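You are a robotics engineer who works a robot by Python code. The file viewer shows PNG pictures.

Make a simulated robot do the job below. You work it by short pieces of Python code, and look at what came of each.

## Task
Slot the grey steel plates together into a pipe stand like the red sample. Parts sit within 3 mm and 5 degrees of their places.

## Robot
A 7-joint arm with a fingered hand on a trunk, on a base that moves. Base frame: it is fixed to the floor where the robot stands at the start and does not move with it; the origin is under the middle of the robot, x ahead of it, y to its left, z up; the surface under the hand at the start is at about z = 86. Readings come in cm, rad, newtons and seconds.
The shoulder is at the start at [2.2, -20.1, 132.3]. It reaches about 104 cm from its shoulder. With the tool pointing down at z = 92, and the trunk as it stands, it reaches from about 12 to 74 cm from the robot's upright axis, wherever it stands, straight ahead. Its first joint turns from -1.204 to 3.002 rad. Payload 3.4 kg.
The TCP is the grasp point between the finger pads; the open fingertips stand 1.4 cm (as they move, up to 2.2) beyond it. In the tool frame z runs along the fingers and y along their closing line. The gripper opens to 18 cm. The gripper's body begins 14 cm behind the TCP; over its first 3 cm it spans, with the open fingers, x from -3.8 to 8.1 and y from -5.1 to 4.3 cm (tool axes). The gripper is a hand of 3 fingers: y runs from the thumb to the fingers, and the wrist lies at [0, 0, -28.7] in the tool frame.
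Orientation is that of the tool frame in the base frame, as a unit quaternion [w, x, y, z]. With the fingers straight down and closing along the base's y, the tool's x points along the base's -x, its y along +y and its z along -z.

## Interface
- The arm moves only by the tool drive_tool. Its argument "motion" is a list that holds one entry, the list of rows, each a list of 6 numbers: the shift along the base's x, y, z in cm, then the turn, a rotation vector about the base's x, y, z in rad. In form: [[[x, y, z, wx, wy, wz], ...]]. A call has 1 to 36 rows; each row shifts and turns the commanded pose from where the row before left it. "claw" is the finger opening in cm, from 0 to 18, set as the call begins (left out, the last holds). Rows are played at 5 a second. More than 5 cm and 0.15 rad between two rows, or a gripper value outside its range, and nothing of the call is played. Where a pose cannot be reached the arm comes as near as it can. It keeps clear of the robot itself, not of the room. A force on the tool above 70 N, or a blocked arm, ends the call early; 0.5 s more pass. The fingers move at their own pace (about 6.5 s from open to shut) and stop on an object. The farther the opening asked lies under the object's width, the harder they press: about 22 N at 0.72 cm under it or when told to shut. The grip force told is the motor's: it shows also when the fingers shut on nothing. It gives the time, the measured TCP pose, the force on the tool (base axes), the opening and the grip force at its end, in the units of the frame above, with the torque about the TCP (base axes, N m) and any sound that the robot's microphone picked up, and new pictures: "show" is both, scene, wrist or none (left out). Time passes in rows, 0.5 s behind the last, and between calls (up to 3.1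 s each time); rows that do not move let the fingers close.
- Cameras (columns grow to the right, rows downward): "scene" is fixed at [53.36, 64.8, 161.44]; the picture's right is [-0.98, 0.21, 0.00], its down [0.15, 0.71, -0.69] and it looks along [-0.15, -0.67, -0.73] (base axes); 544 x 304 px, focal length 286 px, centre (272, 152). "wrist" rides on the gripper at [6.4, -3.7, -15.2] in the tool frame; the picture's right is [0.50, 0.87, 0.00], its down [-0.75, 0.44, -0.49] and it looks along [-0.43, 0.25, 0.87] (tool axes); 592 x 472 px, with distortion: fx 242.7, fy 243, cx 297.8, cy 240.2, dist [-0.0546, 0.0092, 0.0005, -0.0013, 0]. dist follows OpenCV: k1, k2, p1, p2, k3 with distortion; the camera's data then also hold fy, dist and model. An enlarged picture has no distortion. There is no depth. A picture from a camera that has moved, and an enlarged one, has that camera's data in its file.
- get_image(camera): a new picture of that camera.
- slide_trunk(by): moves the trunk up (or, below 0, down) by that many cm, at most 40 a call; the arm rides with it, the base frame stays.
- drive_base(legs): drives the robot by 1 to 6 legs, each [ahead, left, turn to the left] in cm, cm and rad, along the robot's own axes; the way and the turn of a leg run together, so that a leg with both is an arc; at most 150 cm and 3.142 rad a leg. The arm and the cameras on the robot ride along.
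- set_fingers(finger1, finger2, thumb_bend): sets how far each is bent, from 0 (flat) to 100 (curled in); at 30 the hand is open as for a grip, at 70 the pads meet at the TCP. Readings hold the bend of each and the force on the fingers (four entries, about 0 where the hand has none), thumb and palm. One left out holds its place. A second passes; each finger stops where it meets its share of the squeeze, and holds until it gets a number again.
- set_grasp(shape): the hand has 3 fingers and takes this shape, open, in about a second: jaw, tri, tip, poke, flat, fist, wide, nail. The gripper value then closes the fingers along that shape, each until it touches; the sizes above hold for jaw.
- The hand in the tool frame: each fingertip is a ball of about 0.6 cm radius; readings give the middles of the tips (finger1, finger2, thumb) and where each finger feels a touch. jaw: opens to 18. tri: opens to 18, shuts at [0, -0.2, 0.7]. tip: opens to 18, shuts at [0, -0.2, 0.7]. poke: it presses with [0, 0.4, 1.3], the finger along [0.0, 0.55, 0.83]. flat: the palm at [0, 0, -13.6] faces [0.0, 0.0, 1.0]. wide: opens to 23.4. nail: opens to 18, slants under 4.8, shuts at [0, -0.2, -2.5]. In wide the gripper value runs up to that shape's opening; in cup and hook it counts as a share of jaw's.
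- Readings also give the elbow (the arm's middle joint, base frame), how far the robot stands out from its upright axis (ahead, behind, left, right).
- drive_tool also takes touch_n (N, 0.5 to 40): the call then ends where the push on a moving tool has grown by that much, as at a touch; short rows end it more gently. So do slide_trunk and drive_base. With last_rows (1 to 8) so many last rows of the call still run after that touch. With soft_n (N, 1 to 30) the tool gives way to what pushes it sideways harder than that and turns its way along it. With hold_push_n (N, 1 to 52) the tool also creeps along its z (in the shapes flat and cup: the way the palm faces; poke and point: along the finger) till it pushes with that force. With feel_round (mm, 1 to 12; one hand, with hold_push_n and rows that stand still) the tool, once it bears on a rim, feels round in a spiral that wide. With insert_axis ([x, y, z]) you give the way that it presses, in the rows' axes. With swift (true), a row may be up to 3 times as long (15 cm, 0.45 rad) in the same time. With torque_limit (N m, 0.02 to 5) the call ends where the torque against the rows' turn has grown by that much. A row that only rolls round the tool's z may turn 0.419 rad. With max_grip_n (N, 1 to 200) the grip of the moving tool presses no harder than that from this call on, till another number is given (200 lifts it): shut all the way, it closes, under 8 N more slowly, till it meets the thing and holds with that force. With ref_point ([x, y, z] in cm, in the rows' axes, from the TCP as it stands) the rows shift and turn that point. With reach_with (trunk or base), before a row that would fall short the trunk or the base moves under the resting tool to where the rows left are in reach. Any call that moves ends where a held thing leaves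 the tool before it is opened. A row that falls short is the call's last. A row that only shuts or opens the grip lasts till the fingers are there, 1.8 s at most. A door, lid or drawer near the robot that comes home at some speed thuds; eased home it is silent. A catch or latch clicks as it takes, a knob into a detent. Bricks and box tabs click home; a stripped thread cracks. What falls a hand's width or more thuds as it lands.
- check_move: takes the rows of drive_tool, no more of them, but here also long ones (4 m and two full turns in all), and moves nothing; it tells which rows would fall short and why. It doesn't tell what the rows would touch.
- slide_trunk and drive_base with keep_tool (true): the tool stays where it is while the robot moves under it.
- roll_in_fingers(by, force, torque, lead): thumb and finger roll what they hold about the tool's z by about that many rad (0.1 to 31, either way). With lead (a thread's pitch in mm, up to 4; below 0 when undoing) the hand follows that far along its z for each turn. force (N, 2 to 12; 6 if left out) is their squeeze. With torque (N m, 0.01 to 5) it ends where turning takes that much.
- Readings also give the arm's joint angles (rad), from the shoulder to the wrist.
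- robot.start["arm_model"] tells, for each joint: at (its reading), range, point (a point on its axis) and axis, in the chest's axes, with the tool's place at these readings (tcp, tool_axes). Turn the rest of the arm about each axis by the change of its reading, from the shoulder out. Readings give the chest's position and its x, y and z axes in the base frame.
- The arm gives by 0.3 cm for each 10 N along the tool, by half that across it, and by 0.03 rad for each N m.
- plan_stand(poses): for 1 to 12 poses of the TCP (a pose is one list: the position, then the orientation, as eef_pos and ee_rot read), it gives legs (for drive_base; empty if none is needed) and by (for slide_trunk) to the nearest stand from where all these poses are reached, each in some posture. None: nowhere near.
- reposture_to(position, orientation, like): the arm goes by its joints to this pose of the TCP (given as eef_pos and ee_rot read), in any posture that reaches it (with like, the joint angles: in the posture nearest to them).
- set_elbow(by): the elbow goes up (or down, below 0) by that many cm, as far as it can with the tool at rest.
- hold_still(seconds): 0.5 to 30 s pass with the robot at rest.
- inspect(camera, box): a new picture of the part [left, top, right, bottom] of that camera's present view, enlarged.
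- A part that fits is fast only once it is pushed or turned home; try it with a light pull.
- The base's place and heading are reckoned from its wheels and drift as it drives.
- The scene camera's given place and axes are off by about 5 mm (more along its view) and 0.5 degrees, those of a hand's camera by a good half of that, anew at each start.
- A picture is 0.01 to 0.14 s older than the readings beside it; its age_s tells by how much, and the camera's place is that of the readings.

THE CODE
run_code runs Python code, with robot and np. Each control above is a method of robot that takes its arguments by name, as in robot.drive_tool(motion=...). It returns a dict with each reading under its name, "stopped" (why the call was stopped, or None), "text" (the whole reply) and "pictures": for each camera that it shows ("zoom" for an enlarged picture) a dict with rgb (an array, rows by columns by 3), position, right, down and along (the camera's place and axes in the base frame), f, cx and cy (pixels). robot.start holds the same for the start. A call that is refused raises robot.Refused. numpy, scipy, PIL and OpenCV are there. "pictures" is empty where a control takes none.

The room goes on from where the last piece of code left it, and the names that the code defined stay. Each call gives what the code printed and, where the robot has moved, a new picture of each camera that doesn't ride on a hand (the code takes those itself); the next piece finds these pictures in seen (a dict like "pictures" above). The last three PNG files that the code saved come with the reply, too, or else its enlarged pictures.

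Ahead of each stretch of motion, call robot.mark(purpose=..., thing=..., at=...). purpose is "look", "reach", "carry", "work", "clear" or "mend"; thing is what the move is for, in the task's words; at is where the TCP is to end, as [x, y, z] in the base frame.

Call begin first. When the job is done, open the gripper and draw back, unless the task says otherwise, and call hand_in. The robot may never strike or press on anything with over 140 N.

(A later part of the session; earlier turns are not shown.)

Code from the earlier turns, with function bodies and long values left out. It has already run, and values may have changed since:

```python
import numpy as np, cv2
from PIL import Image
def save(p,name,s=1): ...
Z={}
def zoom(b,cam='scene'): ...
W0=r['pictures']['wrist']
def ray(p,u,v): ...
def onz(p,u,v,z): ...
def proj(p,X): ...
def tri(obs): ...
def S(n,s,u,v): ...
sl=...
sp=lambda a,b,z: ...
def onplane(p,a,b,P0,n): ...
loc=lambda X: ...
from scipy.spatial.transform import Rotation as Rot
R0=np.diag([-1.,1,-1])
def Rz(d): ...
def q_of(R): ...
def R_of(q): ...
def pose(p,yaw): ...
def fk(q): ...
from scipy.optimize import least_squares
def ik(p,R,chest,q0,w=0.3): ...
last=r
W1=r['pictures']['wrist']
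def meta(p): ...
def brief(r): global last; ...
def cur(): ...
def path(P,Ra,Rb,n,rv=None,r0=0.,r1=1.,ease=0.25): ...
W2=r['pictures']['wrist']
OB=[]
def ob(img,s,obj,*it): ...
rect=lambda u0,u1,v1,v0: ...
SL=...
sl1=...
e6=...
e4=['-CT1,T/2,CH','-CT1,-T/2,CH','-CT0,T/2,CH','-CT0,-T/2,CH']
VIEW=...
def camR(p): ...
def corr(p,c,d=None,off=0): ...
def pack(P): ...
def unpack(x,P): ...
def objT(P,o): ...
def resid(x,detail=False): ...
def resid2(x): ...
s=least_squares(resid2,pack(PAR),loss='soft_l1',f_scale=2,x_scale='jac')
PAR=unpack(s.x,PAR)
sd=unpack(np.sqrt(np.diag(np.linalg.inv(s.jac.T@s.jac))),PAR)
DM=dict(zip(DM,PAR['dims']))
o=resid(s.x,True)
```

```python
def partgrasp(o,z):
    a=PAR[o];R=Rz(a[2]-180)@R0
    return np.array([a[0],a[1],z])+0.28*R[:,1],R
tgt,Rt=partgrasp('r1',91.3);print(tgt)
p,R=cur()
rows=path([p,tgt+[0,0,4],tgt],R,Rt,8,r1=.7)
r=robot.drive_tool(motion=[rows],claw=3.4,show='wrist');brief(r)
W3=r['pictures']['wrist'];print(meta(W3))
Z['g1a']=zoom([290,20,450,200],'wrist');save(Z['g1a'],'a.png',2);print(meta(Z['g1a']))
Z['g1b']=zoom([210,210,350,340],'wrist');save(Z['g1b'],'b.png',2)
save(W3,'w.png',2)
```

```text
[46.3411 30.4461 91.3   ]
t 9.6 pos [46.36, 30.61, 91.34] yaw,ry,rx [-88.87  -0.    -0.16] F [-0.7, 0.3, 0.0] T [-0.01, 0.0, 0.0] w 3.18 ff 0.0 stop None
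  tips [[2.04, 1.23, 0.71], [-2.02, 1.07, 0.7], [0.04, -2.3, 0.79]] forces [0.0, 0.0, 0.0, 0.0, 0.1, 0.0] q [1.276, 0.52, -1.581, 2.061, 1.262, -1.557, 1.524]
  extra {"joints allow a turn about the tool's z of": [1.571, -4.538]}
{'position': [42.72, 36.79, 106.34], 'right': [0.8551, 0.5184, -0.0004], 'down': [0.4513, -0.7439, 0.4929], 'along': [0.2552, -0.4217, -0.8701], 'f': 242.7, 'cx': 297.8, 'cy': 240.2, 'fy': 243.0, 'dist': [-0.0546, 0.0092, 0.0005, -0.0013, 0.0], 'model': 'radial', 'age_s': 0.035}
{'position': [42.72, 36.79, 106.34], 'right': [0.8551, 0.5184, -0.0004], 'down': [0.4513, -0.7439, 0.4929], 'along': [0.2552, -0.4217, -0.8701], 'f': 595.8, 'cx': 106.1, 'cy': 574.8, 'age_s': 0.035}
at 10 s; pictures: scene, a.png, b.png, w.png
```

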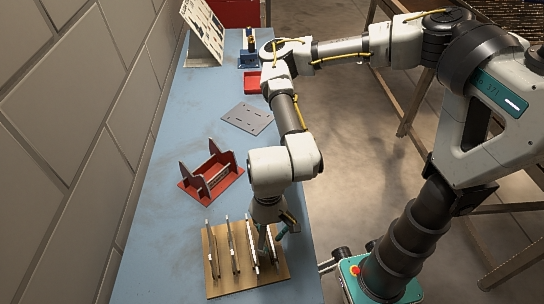

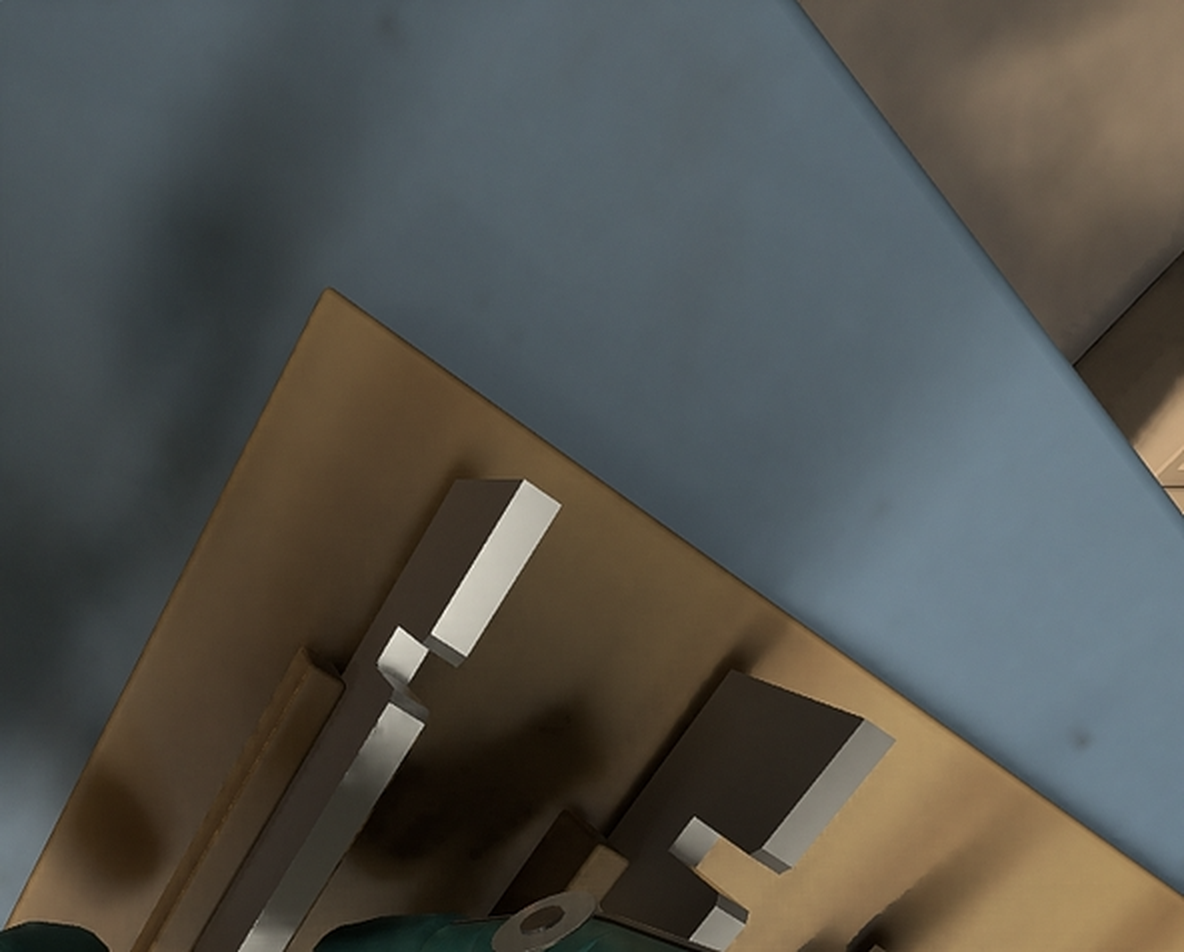

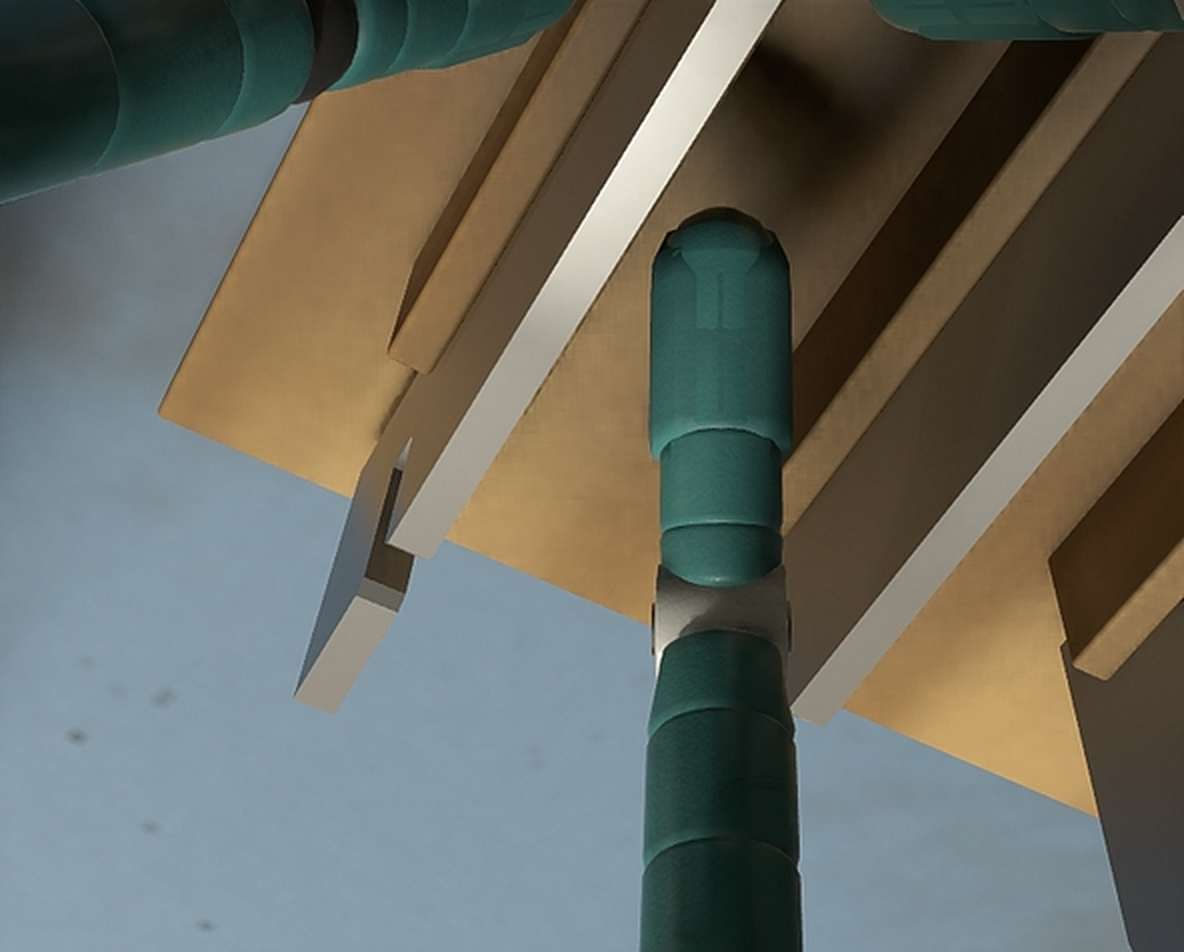

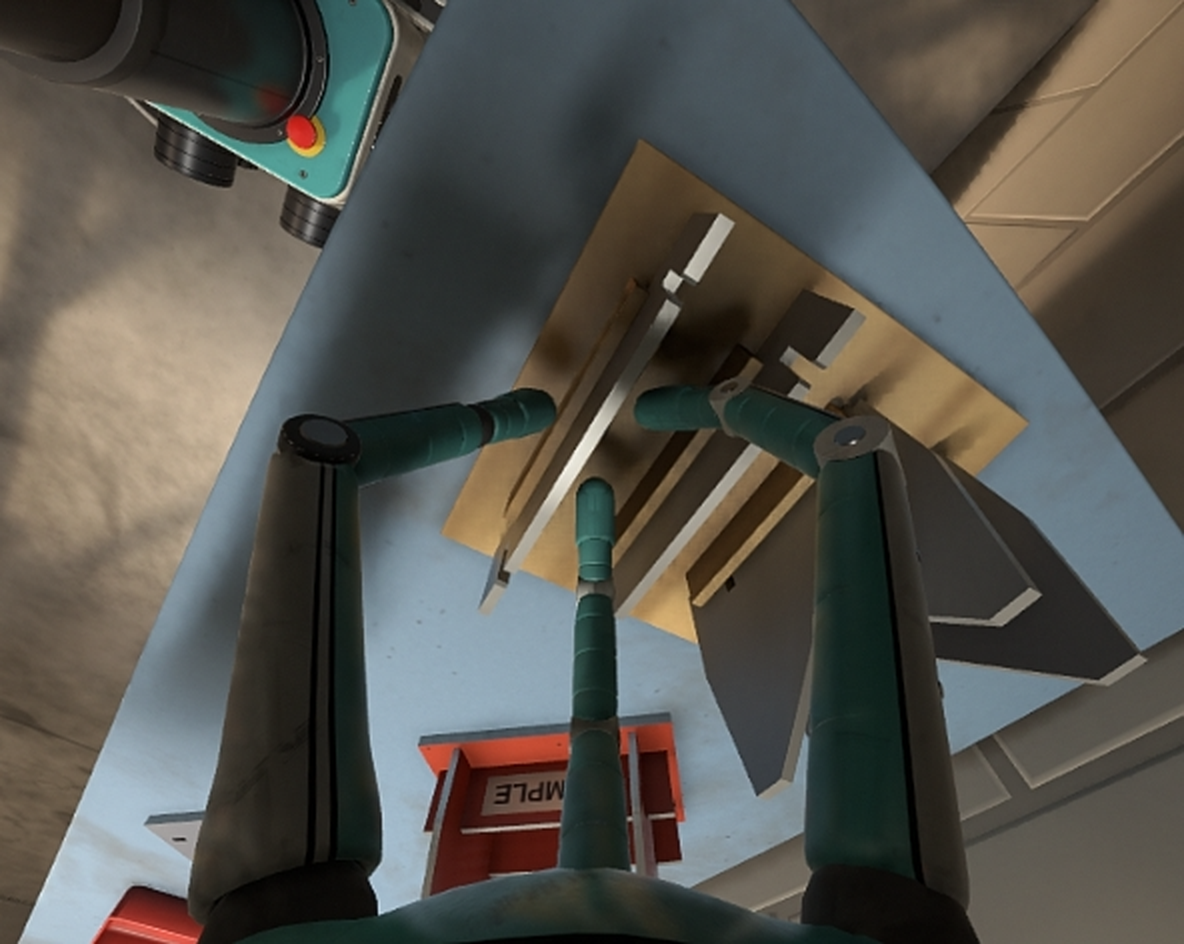

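```python
from scipy.ndimage import map_coordinates,gaussian_filter,binary_dilation
def inpoly(poly,P):
    x,y=P[...,0],P[...,1];ins=np.zeros(x.shape,bool);n=len(poly)
    for i in range(n):
        x0,y0=poly[i];x1,y1=poly[(i+1)%n]
        if y0!=y1: ins^=((y0>y)!=(y1>y))&(x<(x1-x0)*(y-y0)/(y1-y0)+x0)
    return ins
class Plate:
    def __init__(s,loops,ax,lo,hi,step=.15):
        s.loops=[np.array(l,float) for l in loops];s.ax=ax;s.lo=lo;s.hi=hi;s.oth=[i for i in range(3) if i!=ax]
        segs=[]
        for l in s.loops:
            for i in range(len(l)):
                a,b=l[i],l[(i+1)%len(l)]
                segs+=[(s.p3(a,lo),s.p3(b,lo)),(s.p3(a,hi),s.p3(b,hi)),(s.p3(a,lo),s.p3(a,hi))]
        X=[];Dr=[];I=[]
        for j,(a,b) in enumerate(segs):
            L=np.linalg.norm(b-a)
            if L<.3: continue
            n=max(3,int(L/(step if L<3.5 else 2*step)))
            for t in np.linspace(.1/L,1-.1/L,n): X.append(a+(b-a)*t);Dr.append((b-a)/L);I.append(j)
        s.X=np.array(X);s.D=np.array(Dr);s.I=np.array(I);s.segs=segs
    def p3(s,a,h): p=np.zeros(3);p[s.oth]=a;p[s.ax]=h;return p
    def blocks(s,T,cam,X):
        R,t=T;c=R.T@(cam-t);Y=(X-t)@R;d=c-Y;L=np.linalg.norm(d,axis=1);d/=L[:,None]
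        da=np.where(abs(d[:,s.ax])<1e-6,1e-6,d[:,s.ax])
        t0=(s.lo-Y[:,s.ax])/da;t1=(s.hi-Y[:,s.ax])/da
        a=np.maximum(np.minimum(t0,t1),.03);b=np.minimum(np.maximum(t0,t1),L)
        tt=a[:,None]+(b-a)[:,None]*np.linspace(0.001,.999,9)
        P=(Y[:,None]+d[:,None]*tt[...,None])[...,s.oth]
        ins=np.zeros(P.shape[:2],bool)
        for l in s.loops: ins^=inpoly(l,P)
        return ins.any(1)&(b>a)
def rc(u0,u1,v0,v1): return [(u0,v0),(u1,v0),(u1,v1),(u0,v1)]
SW=.273
def mkbase():
    L=[rc(-9,9,-6.8,6.8)]
    for g in (1,-1):
        L+=[g*np.array(rc(-3.63,-1.98,3.4-SW,3.4+SW)),g*np.array(rc(.675,3.725,3.4-SW,3.4+SW)),g*np.array(rc(6.2-SW,6.2+SW,4.38,5.825)),g*np.array(rc(-6.2-SW,-6.2+SW,4.38,5.825))]
    return Plate(L,2,-.8,0)
def mkrail(tabs=(),TD=.7,ch=.15):
    bot=[(-8.4,0)]
    for a,b in tabs: bot+=[(a,0),(a,-TD+ch),(a+ch,-TD),(b-ch,-TD),(b,-TD+ch),(b,0)]
    top=[(8.4,0),(8.4,4.2)]
    for c in (6.2,-6.2): top+=[(c+.425,4.2),(c+SW,4.05),(c+SW,2.05),(c-SW,2.05),(c-SW,4.05),(c-.425,4.2)]
    return Plate([bot+top+[(-8.4,4.2)]],1,-.25,.25)
def mkcradle(TD=.7,ch=.15):
    h=[(3.4-.425,0),(3.4-SW,.15),(3.4-SW,2.15),(3.4+SW,2.15),(3.4+SW,.15),(3.4+.425,0),(4.4,0),(4.4,-TD+ch),(4.4+ch,-TD),(5.8-ch,-TD),(5.8,-TD+ch),(5.8,0),(6.3,0),(6.3,5),(5.2,10.5),(4,10.5)]
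    return Plate([h+[(0,6.5)]+[(-a,b) for a,b in h[::-1]]],1,-.25,.25)
MOD=dict(base=mkbase(),r1=mkrail(),r2=mkrail(),k1=mkcradle(),k2=mkcradle())
POSE={o:objT(PAR,o) for o in MOD}
def cw(p): return corr(p,PAR['Wm'],off=-.5)
def cs(p): return corr(p,PAR['S'],off=-.5)
def prep(c):
    if 'sm' not in c:
        im=np.asarray(c['rgb']).astype(float);c['sm']=[gaussian_filter(im[...,k],.6) for k in range(3)]
        g=[gaussian_filter(im[...,k],1.5) for k in range(3)]
        c['mask']=binary_dilation((g[1]>1.45*g[0]+2)&(g[1]>.97*g[2]),iterations=5)
    return c
def visible(c,o,PS):
    R,t=PS[o];m=MOD[o];X=m.X@R.T+t;cam=np.array(c['position']);v=((X-cam)@c['along'])>3
    for k in PS: v&=~MOD[k].blocks(PS[k],cam,X)
    uv=proj(c,X);h,w=c['rgb'].shape[:2]
    v&=(uv[:,0]>4)&(uv[:,0]<w-5)&(uv[:,1]>4)&(uv[:,1]<h-5)
    i=np.where(v)[0];i=i[~prep(c)['mask'][uv[i,1].astype(int),uv[i,0].astype(int)]]
    d=proj(c,X[i]+.02*m.D[i]@R.T)-uv[i] if len(i) else np.zeros((0,2));d/=np.linalg.norm(d,axis=1)[:,None]+1e-12
    return i,uv[i],np.c_[-d[:,1],d[:,0]]
def match(c,o,PS,rad,thr=2.0,sel=None):
    i,uv,n=visible(c,o,PS)
    if sel is not None: k=sel(o,MOD[o].X[i]);i,uv,n=i[k],uv[k],n[k]
    if len(i)==0: return i,uv,n,np.zeros(0)
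    s=np.arange(-rad-1,rad+1.01,.25);P=uv[:,None]+n[:,None]*s[None,:,None];tg=np.c_[n[:,1],-n[:,0]][:,None]
    G=0
    for ch in c['sm']:
        pr=sum(map_coordinates(ch,[(P+tg*k)[...,1],(P+tg*k)[...,0]],order=1,mode='nearest') for k in (-1.5,-.5,.5,1.5))/4
        G=G+((pr[:,4:]-pr[:,:-4]))**2
    G=np.sqrt(G/3);s=s[2:-2]
    pk=np.zeros(G.shape,bool);pk[:,1:-1]=(G[:,1:-1]>=G[:,:-2])&(G[:,1:-1]>G[:,2:])
    sc=np.where(pk,np.sqrt(G)*np.exp(-.5*(s/(.8*rad))**2),0);j=sc.argmax(1);a=np.arange(len(j));ok=(sc[a,j]>0)&(G[a,j]>thr)
    j=np.clip(j,1,len(s)-2);den=G[a,j-1]-2*G[a,j]+G[a,j+1];off=s[j]+.25*np.clip(.5*(G[a,j-1]-G[a,j+1])/np.where(abs(den)<1e-9,-1,den),-1,1)
    return i[ok],(uv+n*off[:,None])[ok],n[ok],np.minimum(1,G[a,j][ok]/8)
def bump(T,x): R,t=T;return R@Rot.from_rotvec(x[3:]).as_matrix(),t+R@x[:3]
def fit(cams,o,PS,rads=(10,6,3,2,1.5),sel=None,prior=(1,1,1,.1,.1,.1),verbose=True):
    PS=dict(PS);T0=PS[o];x=np.zeros(6)
    for rad in rads:
        M=[(c,)+match(c,o,PS,max(1.5,rad*c.get('rs',1)),sel=sel) for c in cams];M=[m for m in M if len(m[1])]
        def f(x):
            R,t=bump(T0,x)
            return np.concatenate([((proj(c,MOD[o].X[i]@R.T+t)-uv)*n).sum(1)*w for c,i,uv,n,w in M]+[x/np.array(prior)])
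        s=least_squares(f,x,loss='cauchy',f_scale=max(.4,rad/4),x_scale=[1,1,1,.1,.1,.1]);x=s.x;PS[o]=bump(T0,x)
    if verbose: print(o,'n',len(s.fun),'med',round(float(np.median(abs(s.fun))),2),'moved',x[:3].round(3),np.degrees(x[3:]).round(2))
    return PS[o]
def overlay(c,PS,name=None,s=2,objs=None):
    im=np.array(Image.fromarray(np.asarray(c['rgb']).astype(np.uint8)).resize((int(c['rgb'].shape[1]*s),int(c['rgb'].shape[0]*s)),Image.LANCZOS))
    for o in objs or PS:
        i,uv,n=visible(c,o,PS)
        for q in uv: cv2.circle(im,tuple(np.round(((q+.5)*s-.5)*16).astype(int).tolist()),20,(255,0,0) if o!='base' else (0,200,0),-1,cv2.LINE_AA,4)
    if name: Image.fromarray(im).save(name)
    return im
CT=np.array([6.4,-3.7,-15.2]);CRv=Rot.from_rotvec([-.4655,-.2694,1.0232]).as_matrix();CG=np.array([6.2,-3.65,-15.07])
def toolT(p):
    R=camR(p)@CRv.T;return R,np.array(p['position'])-R@CG
def rel(A,B): return A[0].T@B[0],A[0].T@(B[1]-A[1])
def comp(A,B): return A[0]@B[0],A[0]@B[1]+A[1]
def inv(A): return A[0].T,-A[0].T@A[1]
def show(n,T): print(n,T[1].round(3),'yaw,pitch,roll',Rot.from_matrix(T[0]).as_euler('ZYX',degrees=True).round(2))
cams=[cw(Z['g1a']),cw(Z['g1b'])]
top=lambda o,X:(X[:,2]>1.9)|(abs(X[:,0])>6.8)
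T=fit(cams,'r1',POSE,sel=top);show('r1',T);PS=dict(POSE,r1=T)
show('tool',toolT(W3));show('r1 in tool',rel(toolT(W3),T))
Z['g1c']=zoom([245,170,355,270],'wrist');c=cw(Z['g1c']);im=overlay(c,PS,objs=['r1'])
R,t=toolT(W3)
for tp in last['fingertips']:
    X=R@np.array(tp)+t;q=proj(c,X)[0];rr=.6*c['f']/((X-c['position'])@c['along'])
    cv2.circle(im,(int(q[0]*2),int(q[1]*2)),int(rr*2),(255,255,0),1,cv2.LINE_AA)
Image.fromarray(im).save('a.png')
```

```text
r1 n 268 med 0.16 moved [-0.169  0.026 -0.045] [0.03 0.06 0.01]
r1 [46.039 30.269 87.441] yaw,pitch,roll [91.56  0.06 -0.07]
tool [46.515 30.653 91.28 ] yaw,pitch,roll [ 91.24   0.07 179.96]
r1 in tool [-0.369 -0.486  3.839] yaw,pitch,roll [ -0.33   0.01 179.98]
at 10 s; pictures: a.png
```

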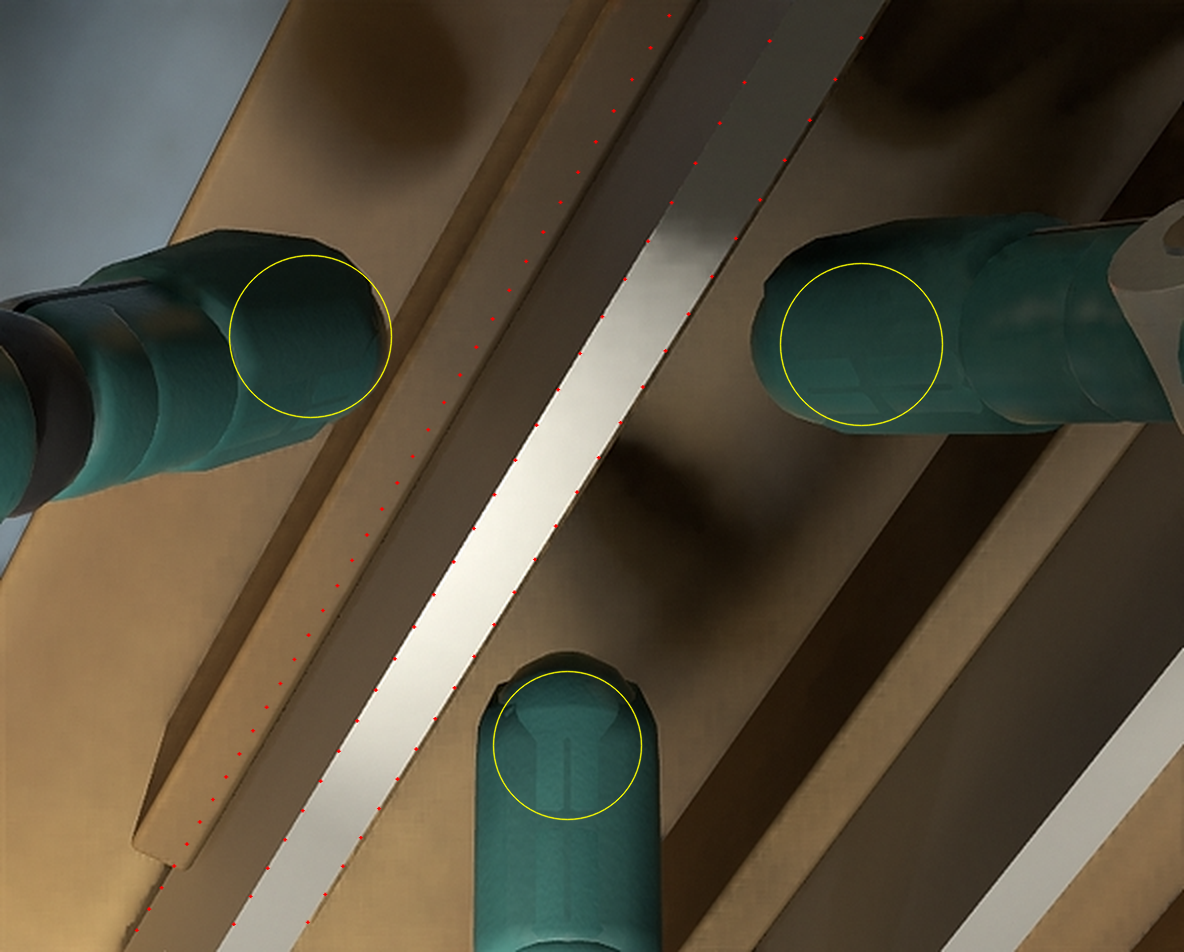

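```python
CG=np.array([6.25,-3.56,-15.07])
rows=[[-0.08,-0.3,0,0,0,0.005]]+[[0]*6]*6
r=robot.drive_tool(motion=[rows],claw=0,show='wrist');brief(r);print(r['text'])
W=r['pictures']['wrist']
def wz(boxes): return [cw(zoom(b,'wrist')) for b in boxes]
cams=wz([[280,95,400,205],[215,200,335,315]])
T=fit(cams,'r1',PS,sel=top);show('r1',T);PS=dict(POSE,r1=T)
show('tool',toolT(W));H=rel(toolT(W),T);show('r1 in tool',H)
c=cw(zoom([245,170,355,270],'wrist'));overlay(c,PS,'a.png',objs=['r1'])
```

```text
t 11.4 pos [46.05, 30.17, 91.14] yaw,ry,rx [-88.87   0.08  -0.08] F [-2.3, -0.1, -0.4] T [-0.01, 0.01, -0.05] w 0.53 ff 22.2 stop None
  tips [[0.58, 0.48, 0.56], [-0.24, 0.53, 0.57], [0.06, -0.67, 0.62]] forces [0.1, 22.9, 0.1, 0.0, 23.9, 0.0] q [1.274, 0.531, -1.583, 2.07, 1.258, -1.557, 1.524]
  extra {'mean force': [-0.41, -0.43, -0.15], 'touch': [None, [-0.08, 0.3, 0.63], [-0.05, -0.36, 0.69]], "joints allow a turn about the tool's z of": [1.571, -4.538]}
clock: 11.4
eef_pos: [46.05, 30.17, 91.14]
ee_rot: [0.0, 0.7, 0.714, -0.001]
contact_force: [-2.3, -0.1, -0.4]
mean force: [-0.41, -0.43, -0.15]
torque: [-0.01, 0.01, -0.05]
gripper_width: 0.53
finger_force: 22.2
shape: jaw
bend: [70.0, 71.0, 69.0]
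finger forces: [0.1, 22.9, 0.1, 0.0, 23.9, 0.0]
fingertips: [[0.58, 0.48, 0.56], [-0.24, 0.53, 0.57], [0.06, -0.67, 0.62]]
touch: [-, [-0.08, 0.3, 0.63], [-0.05, -0.36, 0.69]]
joint angles: [1.274, 0.531, -1.583, 2.07, 1.258, -1.557, 1.524]
elbow: [35.47, -4.28, 121.76]
joints allow a turn about the tool's z of: [1.571, -4.538]
trunk travel left (down, up): [-42.9, 11.3]
robot x, y, heading: [0.08, 32.42, -0.001]
stands out: [50.7, 26.0, 24.6, 43.5]
chest position: [0.52, 31.77, 132.23]
chest axes: [[0.9999, 0.0003, -0.0109], [-0.0003, 1.0, 0.0032], [0.0109, -0.0032, 0.9999]]
r1 n 277 med 0.19 moved [ 0.002 -0.127  0.046] [ 1.01 -0.07 -0.06]
r1 [46.166 30.274 87.487] yaw,pitch,roll [91.51 -0.01  0.94]
tool [46.267 30.228 91.192] yaw,pitch,roll [  91.15    0.05 -179.93]
r1 in tool [ 0.052 -0.095  3.705] yaw,pitch,roll [  -0.36    0.07 -179.13]
at 11 s; pictures: scene, a.png
```

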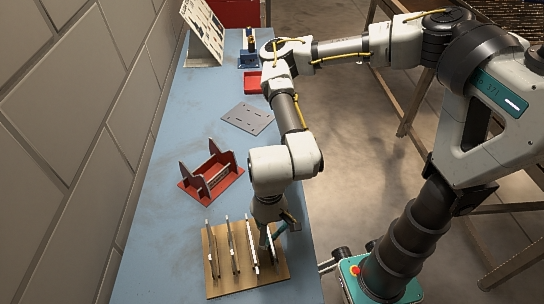

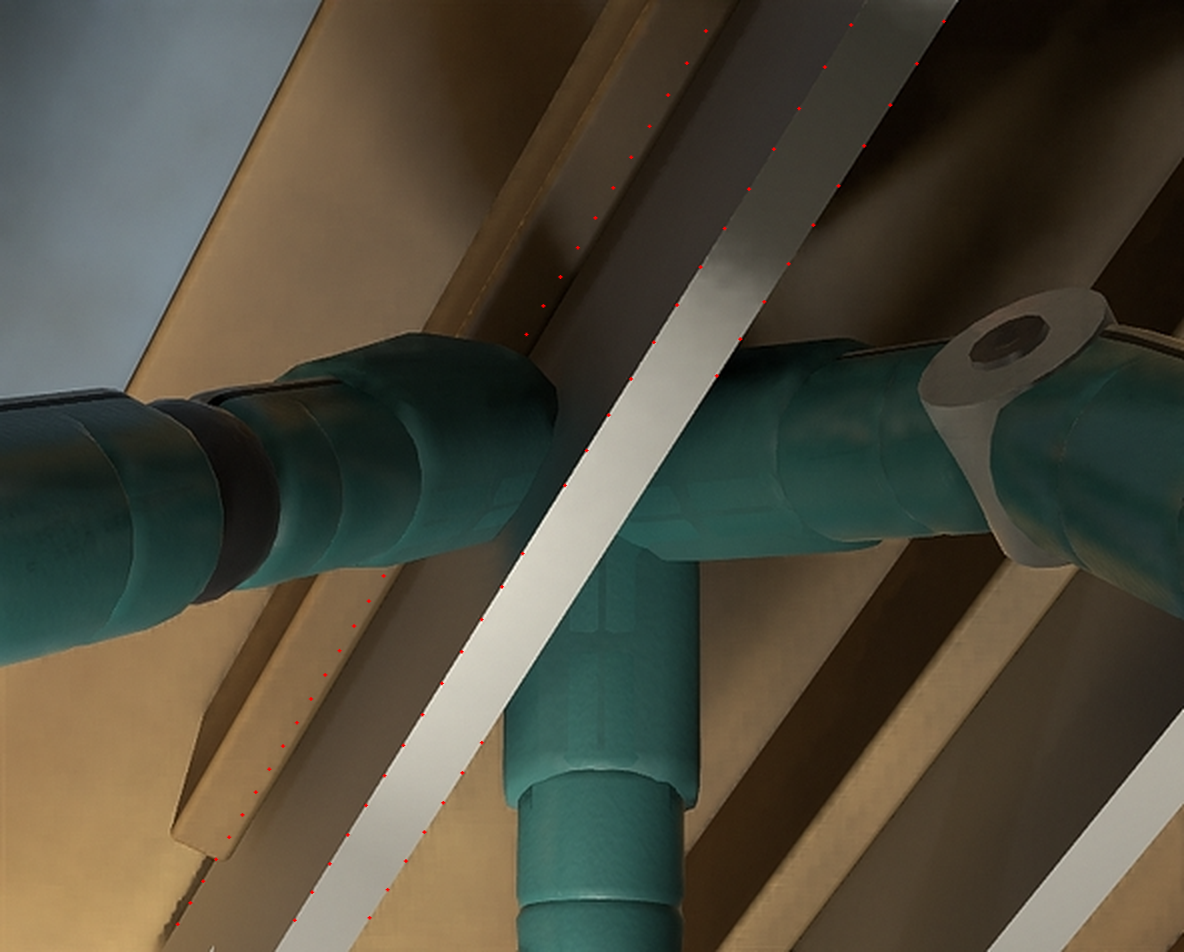

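```python
robot.mark(purpose='carry',thing='first grey rail plate',at=[43.6,-25,90.1])
p,R=cur()
r=robot.drive_tool(motion=[[[0,0,.4,0,0,0],[0,0,.6,0,0,0],[0,0,.6,0,0,0]]],show='wrist');brief(r)
RB=[[280,95,400,205],[215,200,335,315]]
def held(o,W,boxes,sel=None,extra=()):
    global H,PS,cams
    PS=dict(POSE);PS[o]=comp(toolT(W),H);cams=wz(boxes)+list(extra)
    PS[o]=fit(cams,o,PS,sel=sel);H=rel(toolT(W),PS[o]);show('tool',toolT(W));show(o,PS[o]);show('in tool',H)
W=r['pictures']['wrist'];held('r1',W,RB,top)
Image.fromarray(np.hstack([overlay(c,PS,s=1.5,objs=['r1']) for c in cams])).save('a.png')
```

```text
t 12.7 pos [46.26, 30.22, 92.83] yaw,ry,rx [-88.87  -0.    -0.16] F [0.4, 1.2, -2.9] T [0.02, 0.01, -0.03] w 0.53 ff 21.9 stop None
  tips [[0.58, 0.48, 0.56], [-0.24, 0.53, 0.57], [0.06, -0.67, 0.62]] forces [0.1, 24.4, 0.0, 0.0, 23.2, 0.1] q [1.295, 0.532, -1.562, 2.087, 1.288, -1.58, 1.532]
  extra {'touch': [None, [-0.1, 0.32, 0.65], [0.02, -0.36, 0.66]], "joints allow a turn about the tool's z of": [1.571, -4.538]}
r1 n 261 med 0.17 moved [ 0.004 -0.035  0.001] [-0.56 -0.12  0.64]
tool [46.363 30.35  92.865] yaw,pitch,roll [  91.16    0.05 -179.99]
r1 [46.3   30.403 89.16 ] yaw,pitch,roll [92.16 -0.15  0.32]
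in tool [ 0.056 -0.061  3.705] yaw,pitch,roll [  -0.99    0.2  -179.69]
at 13 s; pictures: scene, a.png
```

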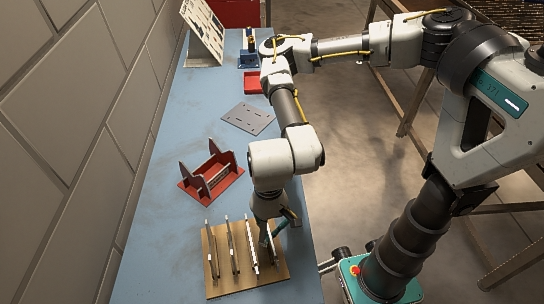

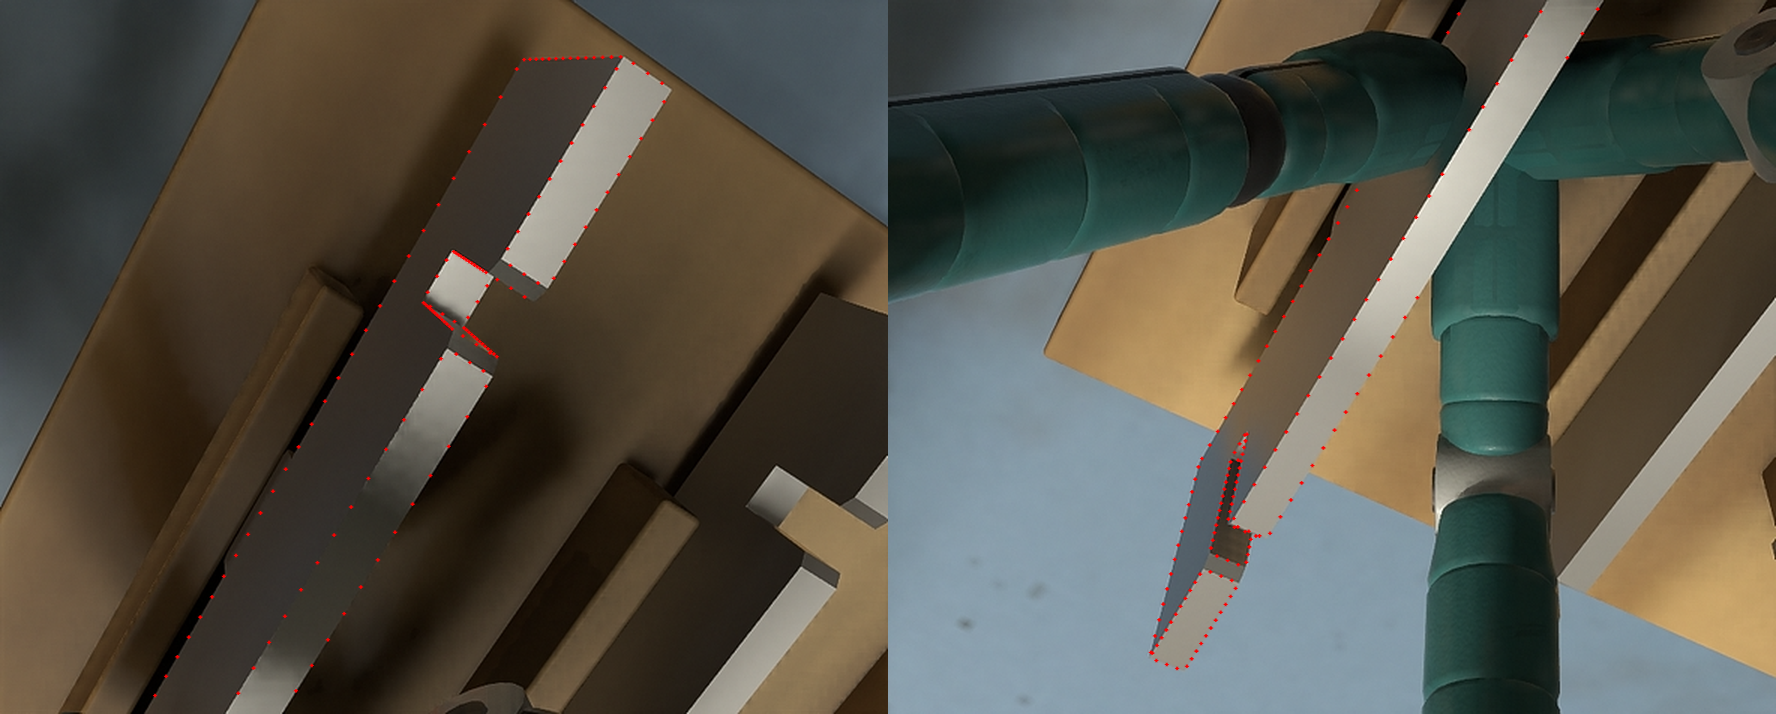

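```python
def place_pose(u,v,dyaw):
    return comp(POSE['base'],(Rz(dyaw),np.array([u,v,0.])))
G=place_pose(0,-3.4,0);Tt=comp(G,inv(H));show('goal tool',Tt)
robot.mark(purpose='carry',thing='first grey rail plate',at=Tt[1].round(1).tolist())
r=robot.drive_tool(motion=[[[0,0,.7,0,0,0],[0,0,1.2,0,0,0],[0,-.1,1.4,0,0,0],[0,-.4,1.1,0,0,0]]],show='wrist');brief(r)
MOD['r1']=mkrail([(-3.7,-.7),(2.0,3.6)])
W=r['pictures']['wrist'];held('r1',W,RB,lambda o,X:X[:,2]>-.01)
Image.fromarray(np.hstack([overlay(c,PS,s=1.5,objs=['r1']) for c in cams])).save('a.png')
c=cw(zoom([272,140,352,204],'wrist'));save(c,'b.png',2);ctab=c
```

```text
goal tool [ 46.123 -22.632  90.038] yaw,pitch,roll [132.33   0.19 179.69]
t 14.1 pos [46.28, 29.81, 97.26] yaw,ry,rx [-88.87   0.    -0.  ] F [0.2, -0.1, -2.4] T [-0.02, 0.01, -0.01] w 0.51 ff 22.8 stop None
  tips [[0.58, 0.48, 0.56], [-0.22, 0.53, 0.65], [0.06, -0.67, 0.62]] forces [0.0, 24.8, 0.0, 0.1, 23.6, 0.0] q [1.36, 0.55, -1.513, 2.124, 1.379, -1.623, 1.543]
  extra {'touch': [None, [-0.05, 0.23, 0.58], [0.03, -0.42, 0.64]], "joints allow a turn about the tool's z of": [1.571, -4.538]}
r1 n 321 med 0.14 moved [-0.006  0.01  -0.003] [ 0.08  0.02 -0.19]
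tool [46.341 29.864 97.366] yaw,pitch,roll [ 91.26   0.1  179.91]
r1 [46.275 29.907 93.658] yaw,pitch,roll [92.06 -0.08  0.3 ]
in tool [ 0.05  -0.071  3.708] yaw,pitch,roll [  -0.8     0.18 -179.61]
at 14 s; pictures: scene, a.png, b.png
```

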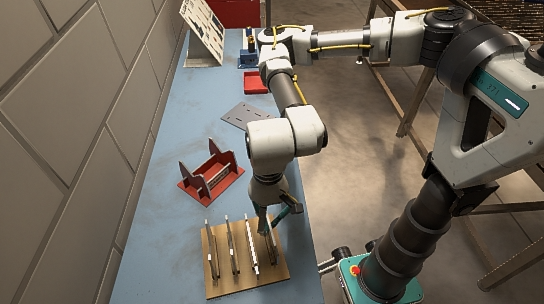

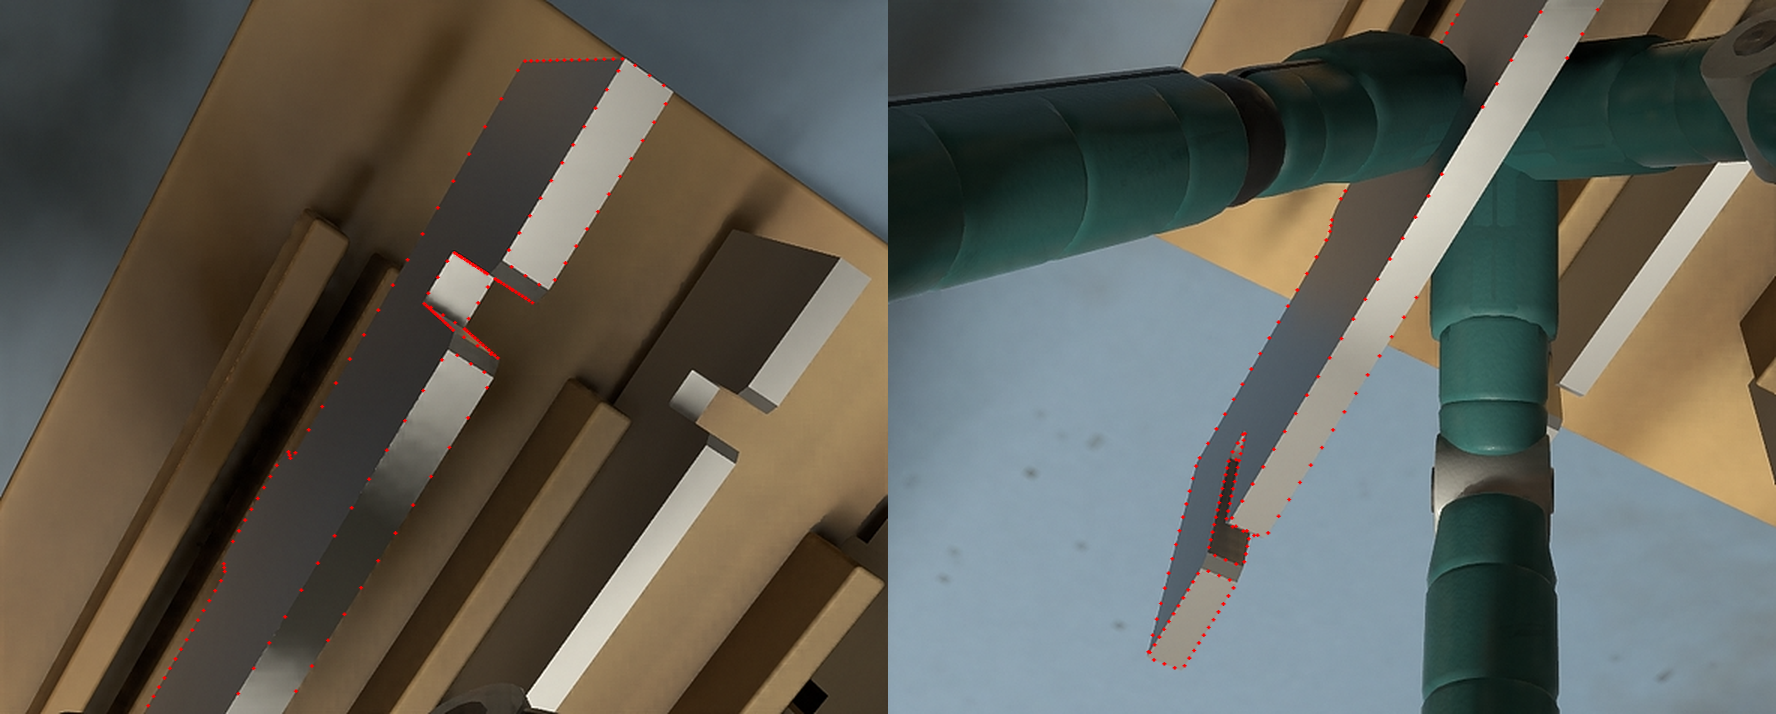

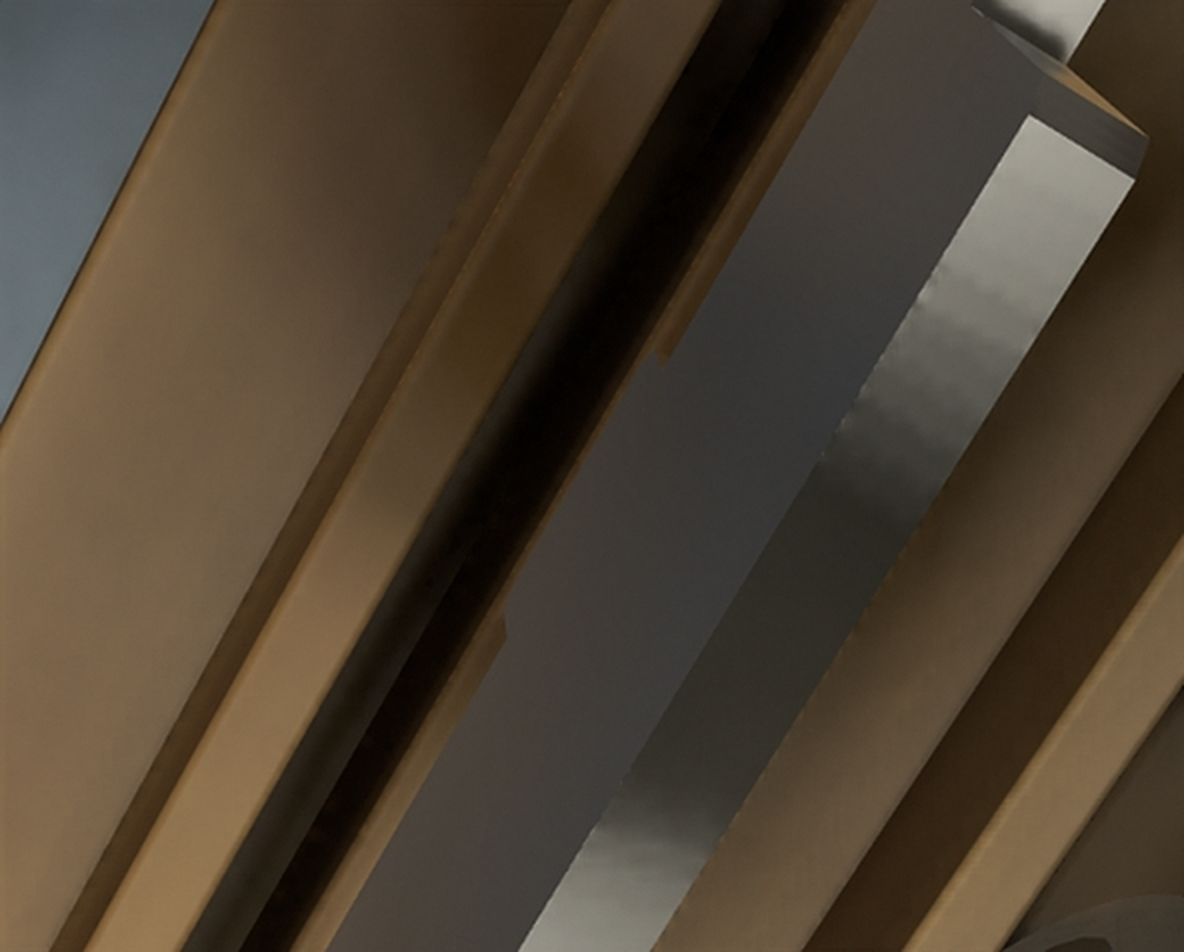

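```python
Tc=toolT(W);Tt=comp(G,inv(H));tgt=Tt[1]+[0,0,2.4]
rows=path([Tc[1],[44,18,102],[43,-5,101],tgt+[0,0,7],tgt],Tc[0],Tt[0],20,r0=.15,r1=.9,ease=.3)
r=robot.drive_tool(motion=[rows],show='wrist');brief(r)
W=r['pictures']['wrist'];held('r1',W,RB,lambda o,X:X[:,2]>-.01)
save(W,'w.png',2)
SB=[203,88,293,139]
sc=cs(zoom(SB));overlay(sc,PS,'a.png',s=3,objs=['base','r1'])
```

```text
t 18.5 pos [46.0, -22.83, 92.26] yaw,ry,rx [-47.28  -0.41   0.07] F [0.6, -0.3, -2.5] T [0.0, -0.04, -0.02] w 0.5 ff 22.3 stop None
  tips [[0.58, 0.48, 0.56], [-0.22, 0.57, 0.63], [0.06, -0.67, 0.62]] forces [0.0, 0.0, 0.1, 0.0, 22.4, 0.0] q [1.297, 1.443, -1.543, 1.81, 1.466, -1.326, -0.363]
  extra {'touch': [None, None, [-0.07, -0.39, 0.62]], "joints allow a turn about the tool's z of": [3.316, -2.618]}
r1 n 294 med 0.14 moved [ 0.017 -0.03   0.002] [-0.19 -0.09  1.33]
tool [ 46.038 -22.868  92.291] yaw,pitch,roll [132.64   0.27 179.49]
r1 [ 45.997 -22.837  88.584] yaw,pitch,roll [134.77   0.02  -0.31]
in tool [ 0.068 -0.041  3.706] yaw,pitch,roll [  -2.13    0.27 -179.81]
at 19 s; pictures: scene, w.png, a.png
```

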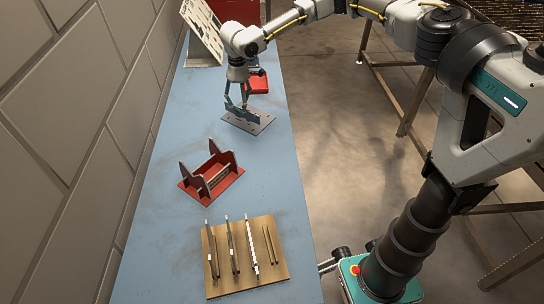

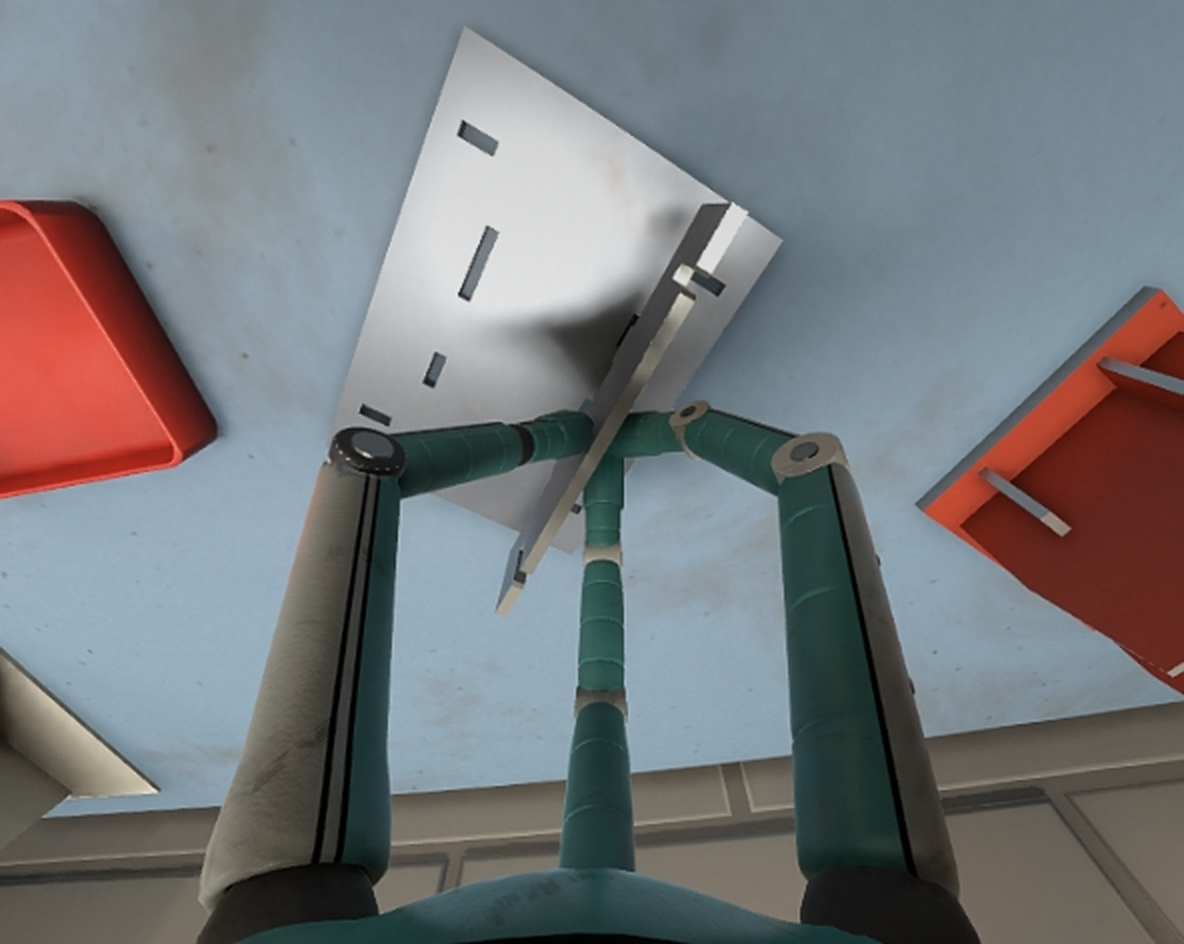

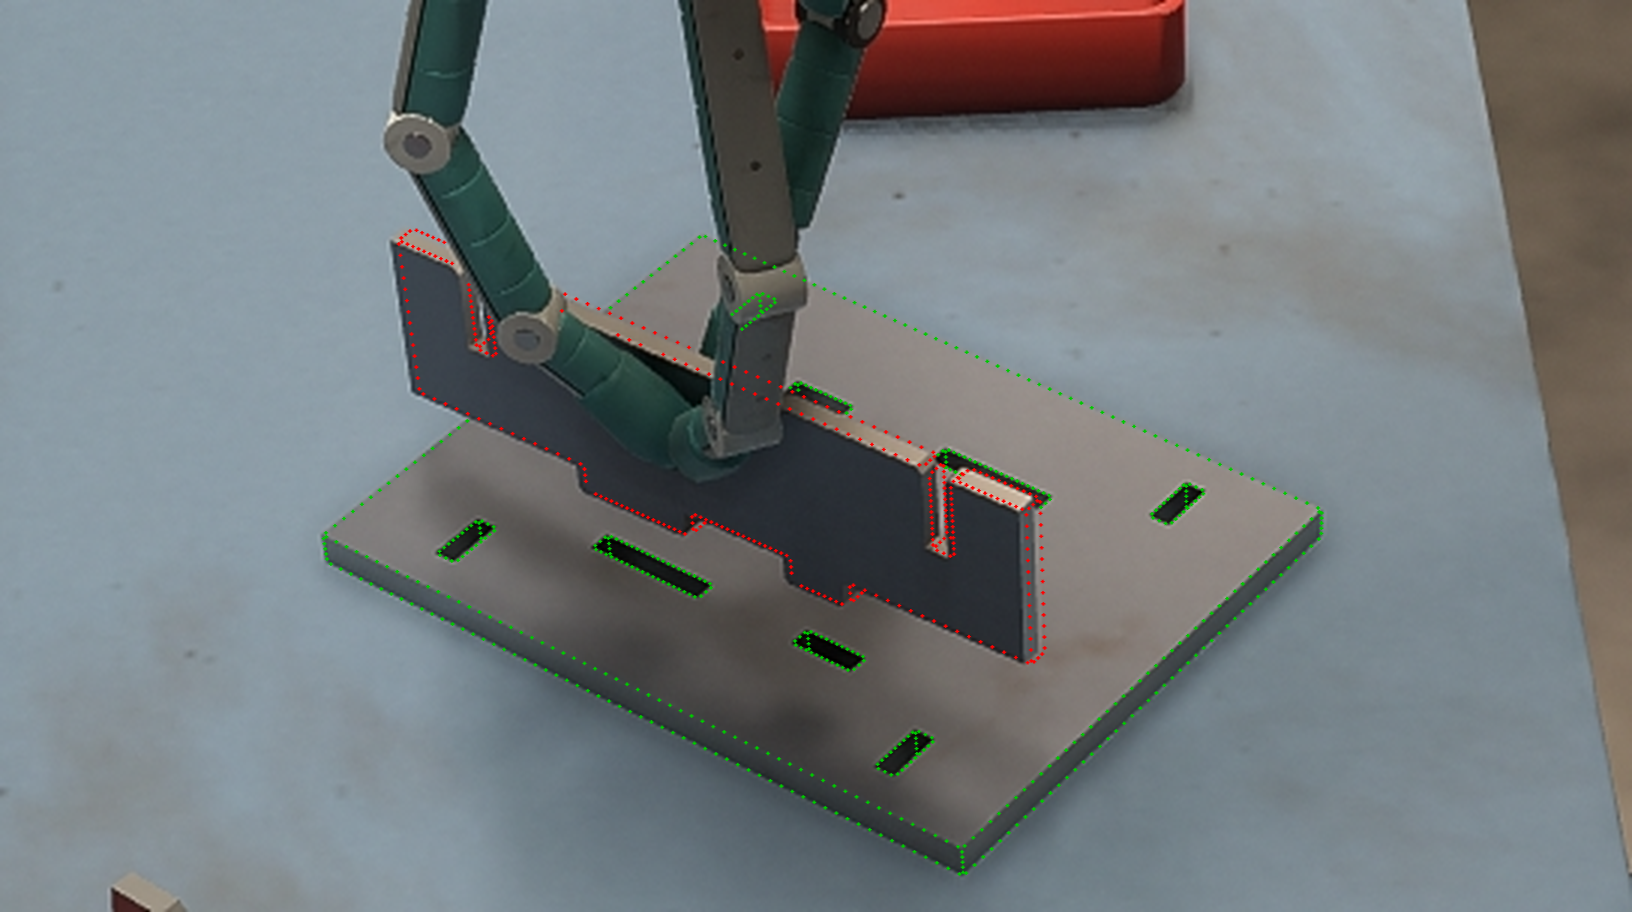

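```python
def movecam(c,T):
    q=dict(c);R,t=T
    q.update(position=R@c['position']+t,right=R@c['right'],down=R@c['down'],along=R@c['along']);return q
BB=[[195,5,340,160],[160,120,290,260],[300,80,410,210],[215,200,335,315]]
def measure(o,W,boxes,bboxes,G,pic=True,sel=None):
    global H,PS,cams,bcams,E,Tc,sc,Pw
    Pw=dict(POSE);Pw[o]=comp(toolT(W),H);cams=wz(boxes);bcams=wz(bboxes)
    Pw[o]=fit(cams,o,Pw,sel=sel);H=rel(toolT(W),Pw[o])
    Tb=fit(bcams,'base',Pw,rads=(14,8,4,2,1.5),sel=lambda o,X:X[:,2]>-.01)
    Cx=comp(POSE['base'],inv(Tb));cams=[movecam(c,Cx) for c in cams];bcams=[movecam(c,Cx) for c in bcams]
    PS=dict(POSE);PS[o]=comp(Cx,Pw[o]);Tc=comp(Cx,toolT(W))
    show('in tool',H);E=rel(G,PS[o]);show('ERR wrist',E)
    sc=cs(zoom(SB));sc['rs']=.35
    Ts=fit([sc],'base',PS,prior=(.3,.3,.002,1e-4,1e-4,.03));sc=movecam(sc,comp(POSE['base'],inv(Ts)))
    T2=fit(cams+[sc],o,PS,rads=(6,3,2,1.5),sel=sel);show('ERR both',rel(G,T2))
    if pic: overlay(sc,PS,'a.png',s=3,objs=['base',o])
measure('r1',W,RB,BB,G)
Image.fromarray(np.vstack([np.hstack([overlay(c,PS,s=1.25,objs=['base','r1']) for c in bcams[i:i+2]]) for i in (0,2)])).save('b.png')
```

```text
r1 n 312 med 0.13 moved [ 0. -0.  0.] [-0.01 -0.    0.  ]
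base n 460 med 0.14 moved [ 0.072  0.119 -0.042] [-0.07  0.07 -0.04]
in tool [ 0.068 -0.041  3.706] yaw,pitch,roll [  -2.13    0.27 -179.82]
ERR wrist [-0.18   0.07   2.289] yaw,pitch,roll [ 1.49 -0.05 -0.24]
base n 519 med 0.13 moved [-0.015 -0.004  0.   ] [ 0.    0.   -0.05]
r1 n 625 med 0.13 moved [ 0.    -0.001  0.001] [-0.01 -0.01  0.01]
ERR both [-0.18  0.07  2.29] yaw,pitch,roll [ 1.49 -0.07 -0.25]
at 19 s; pictures: a.png, b.png
```

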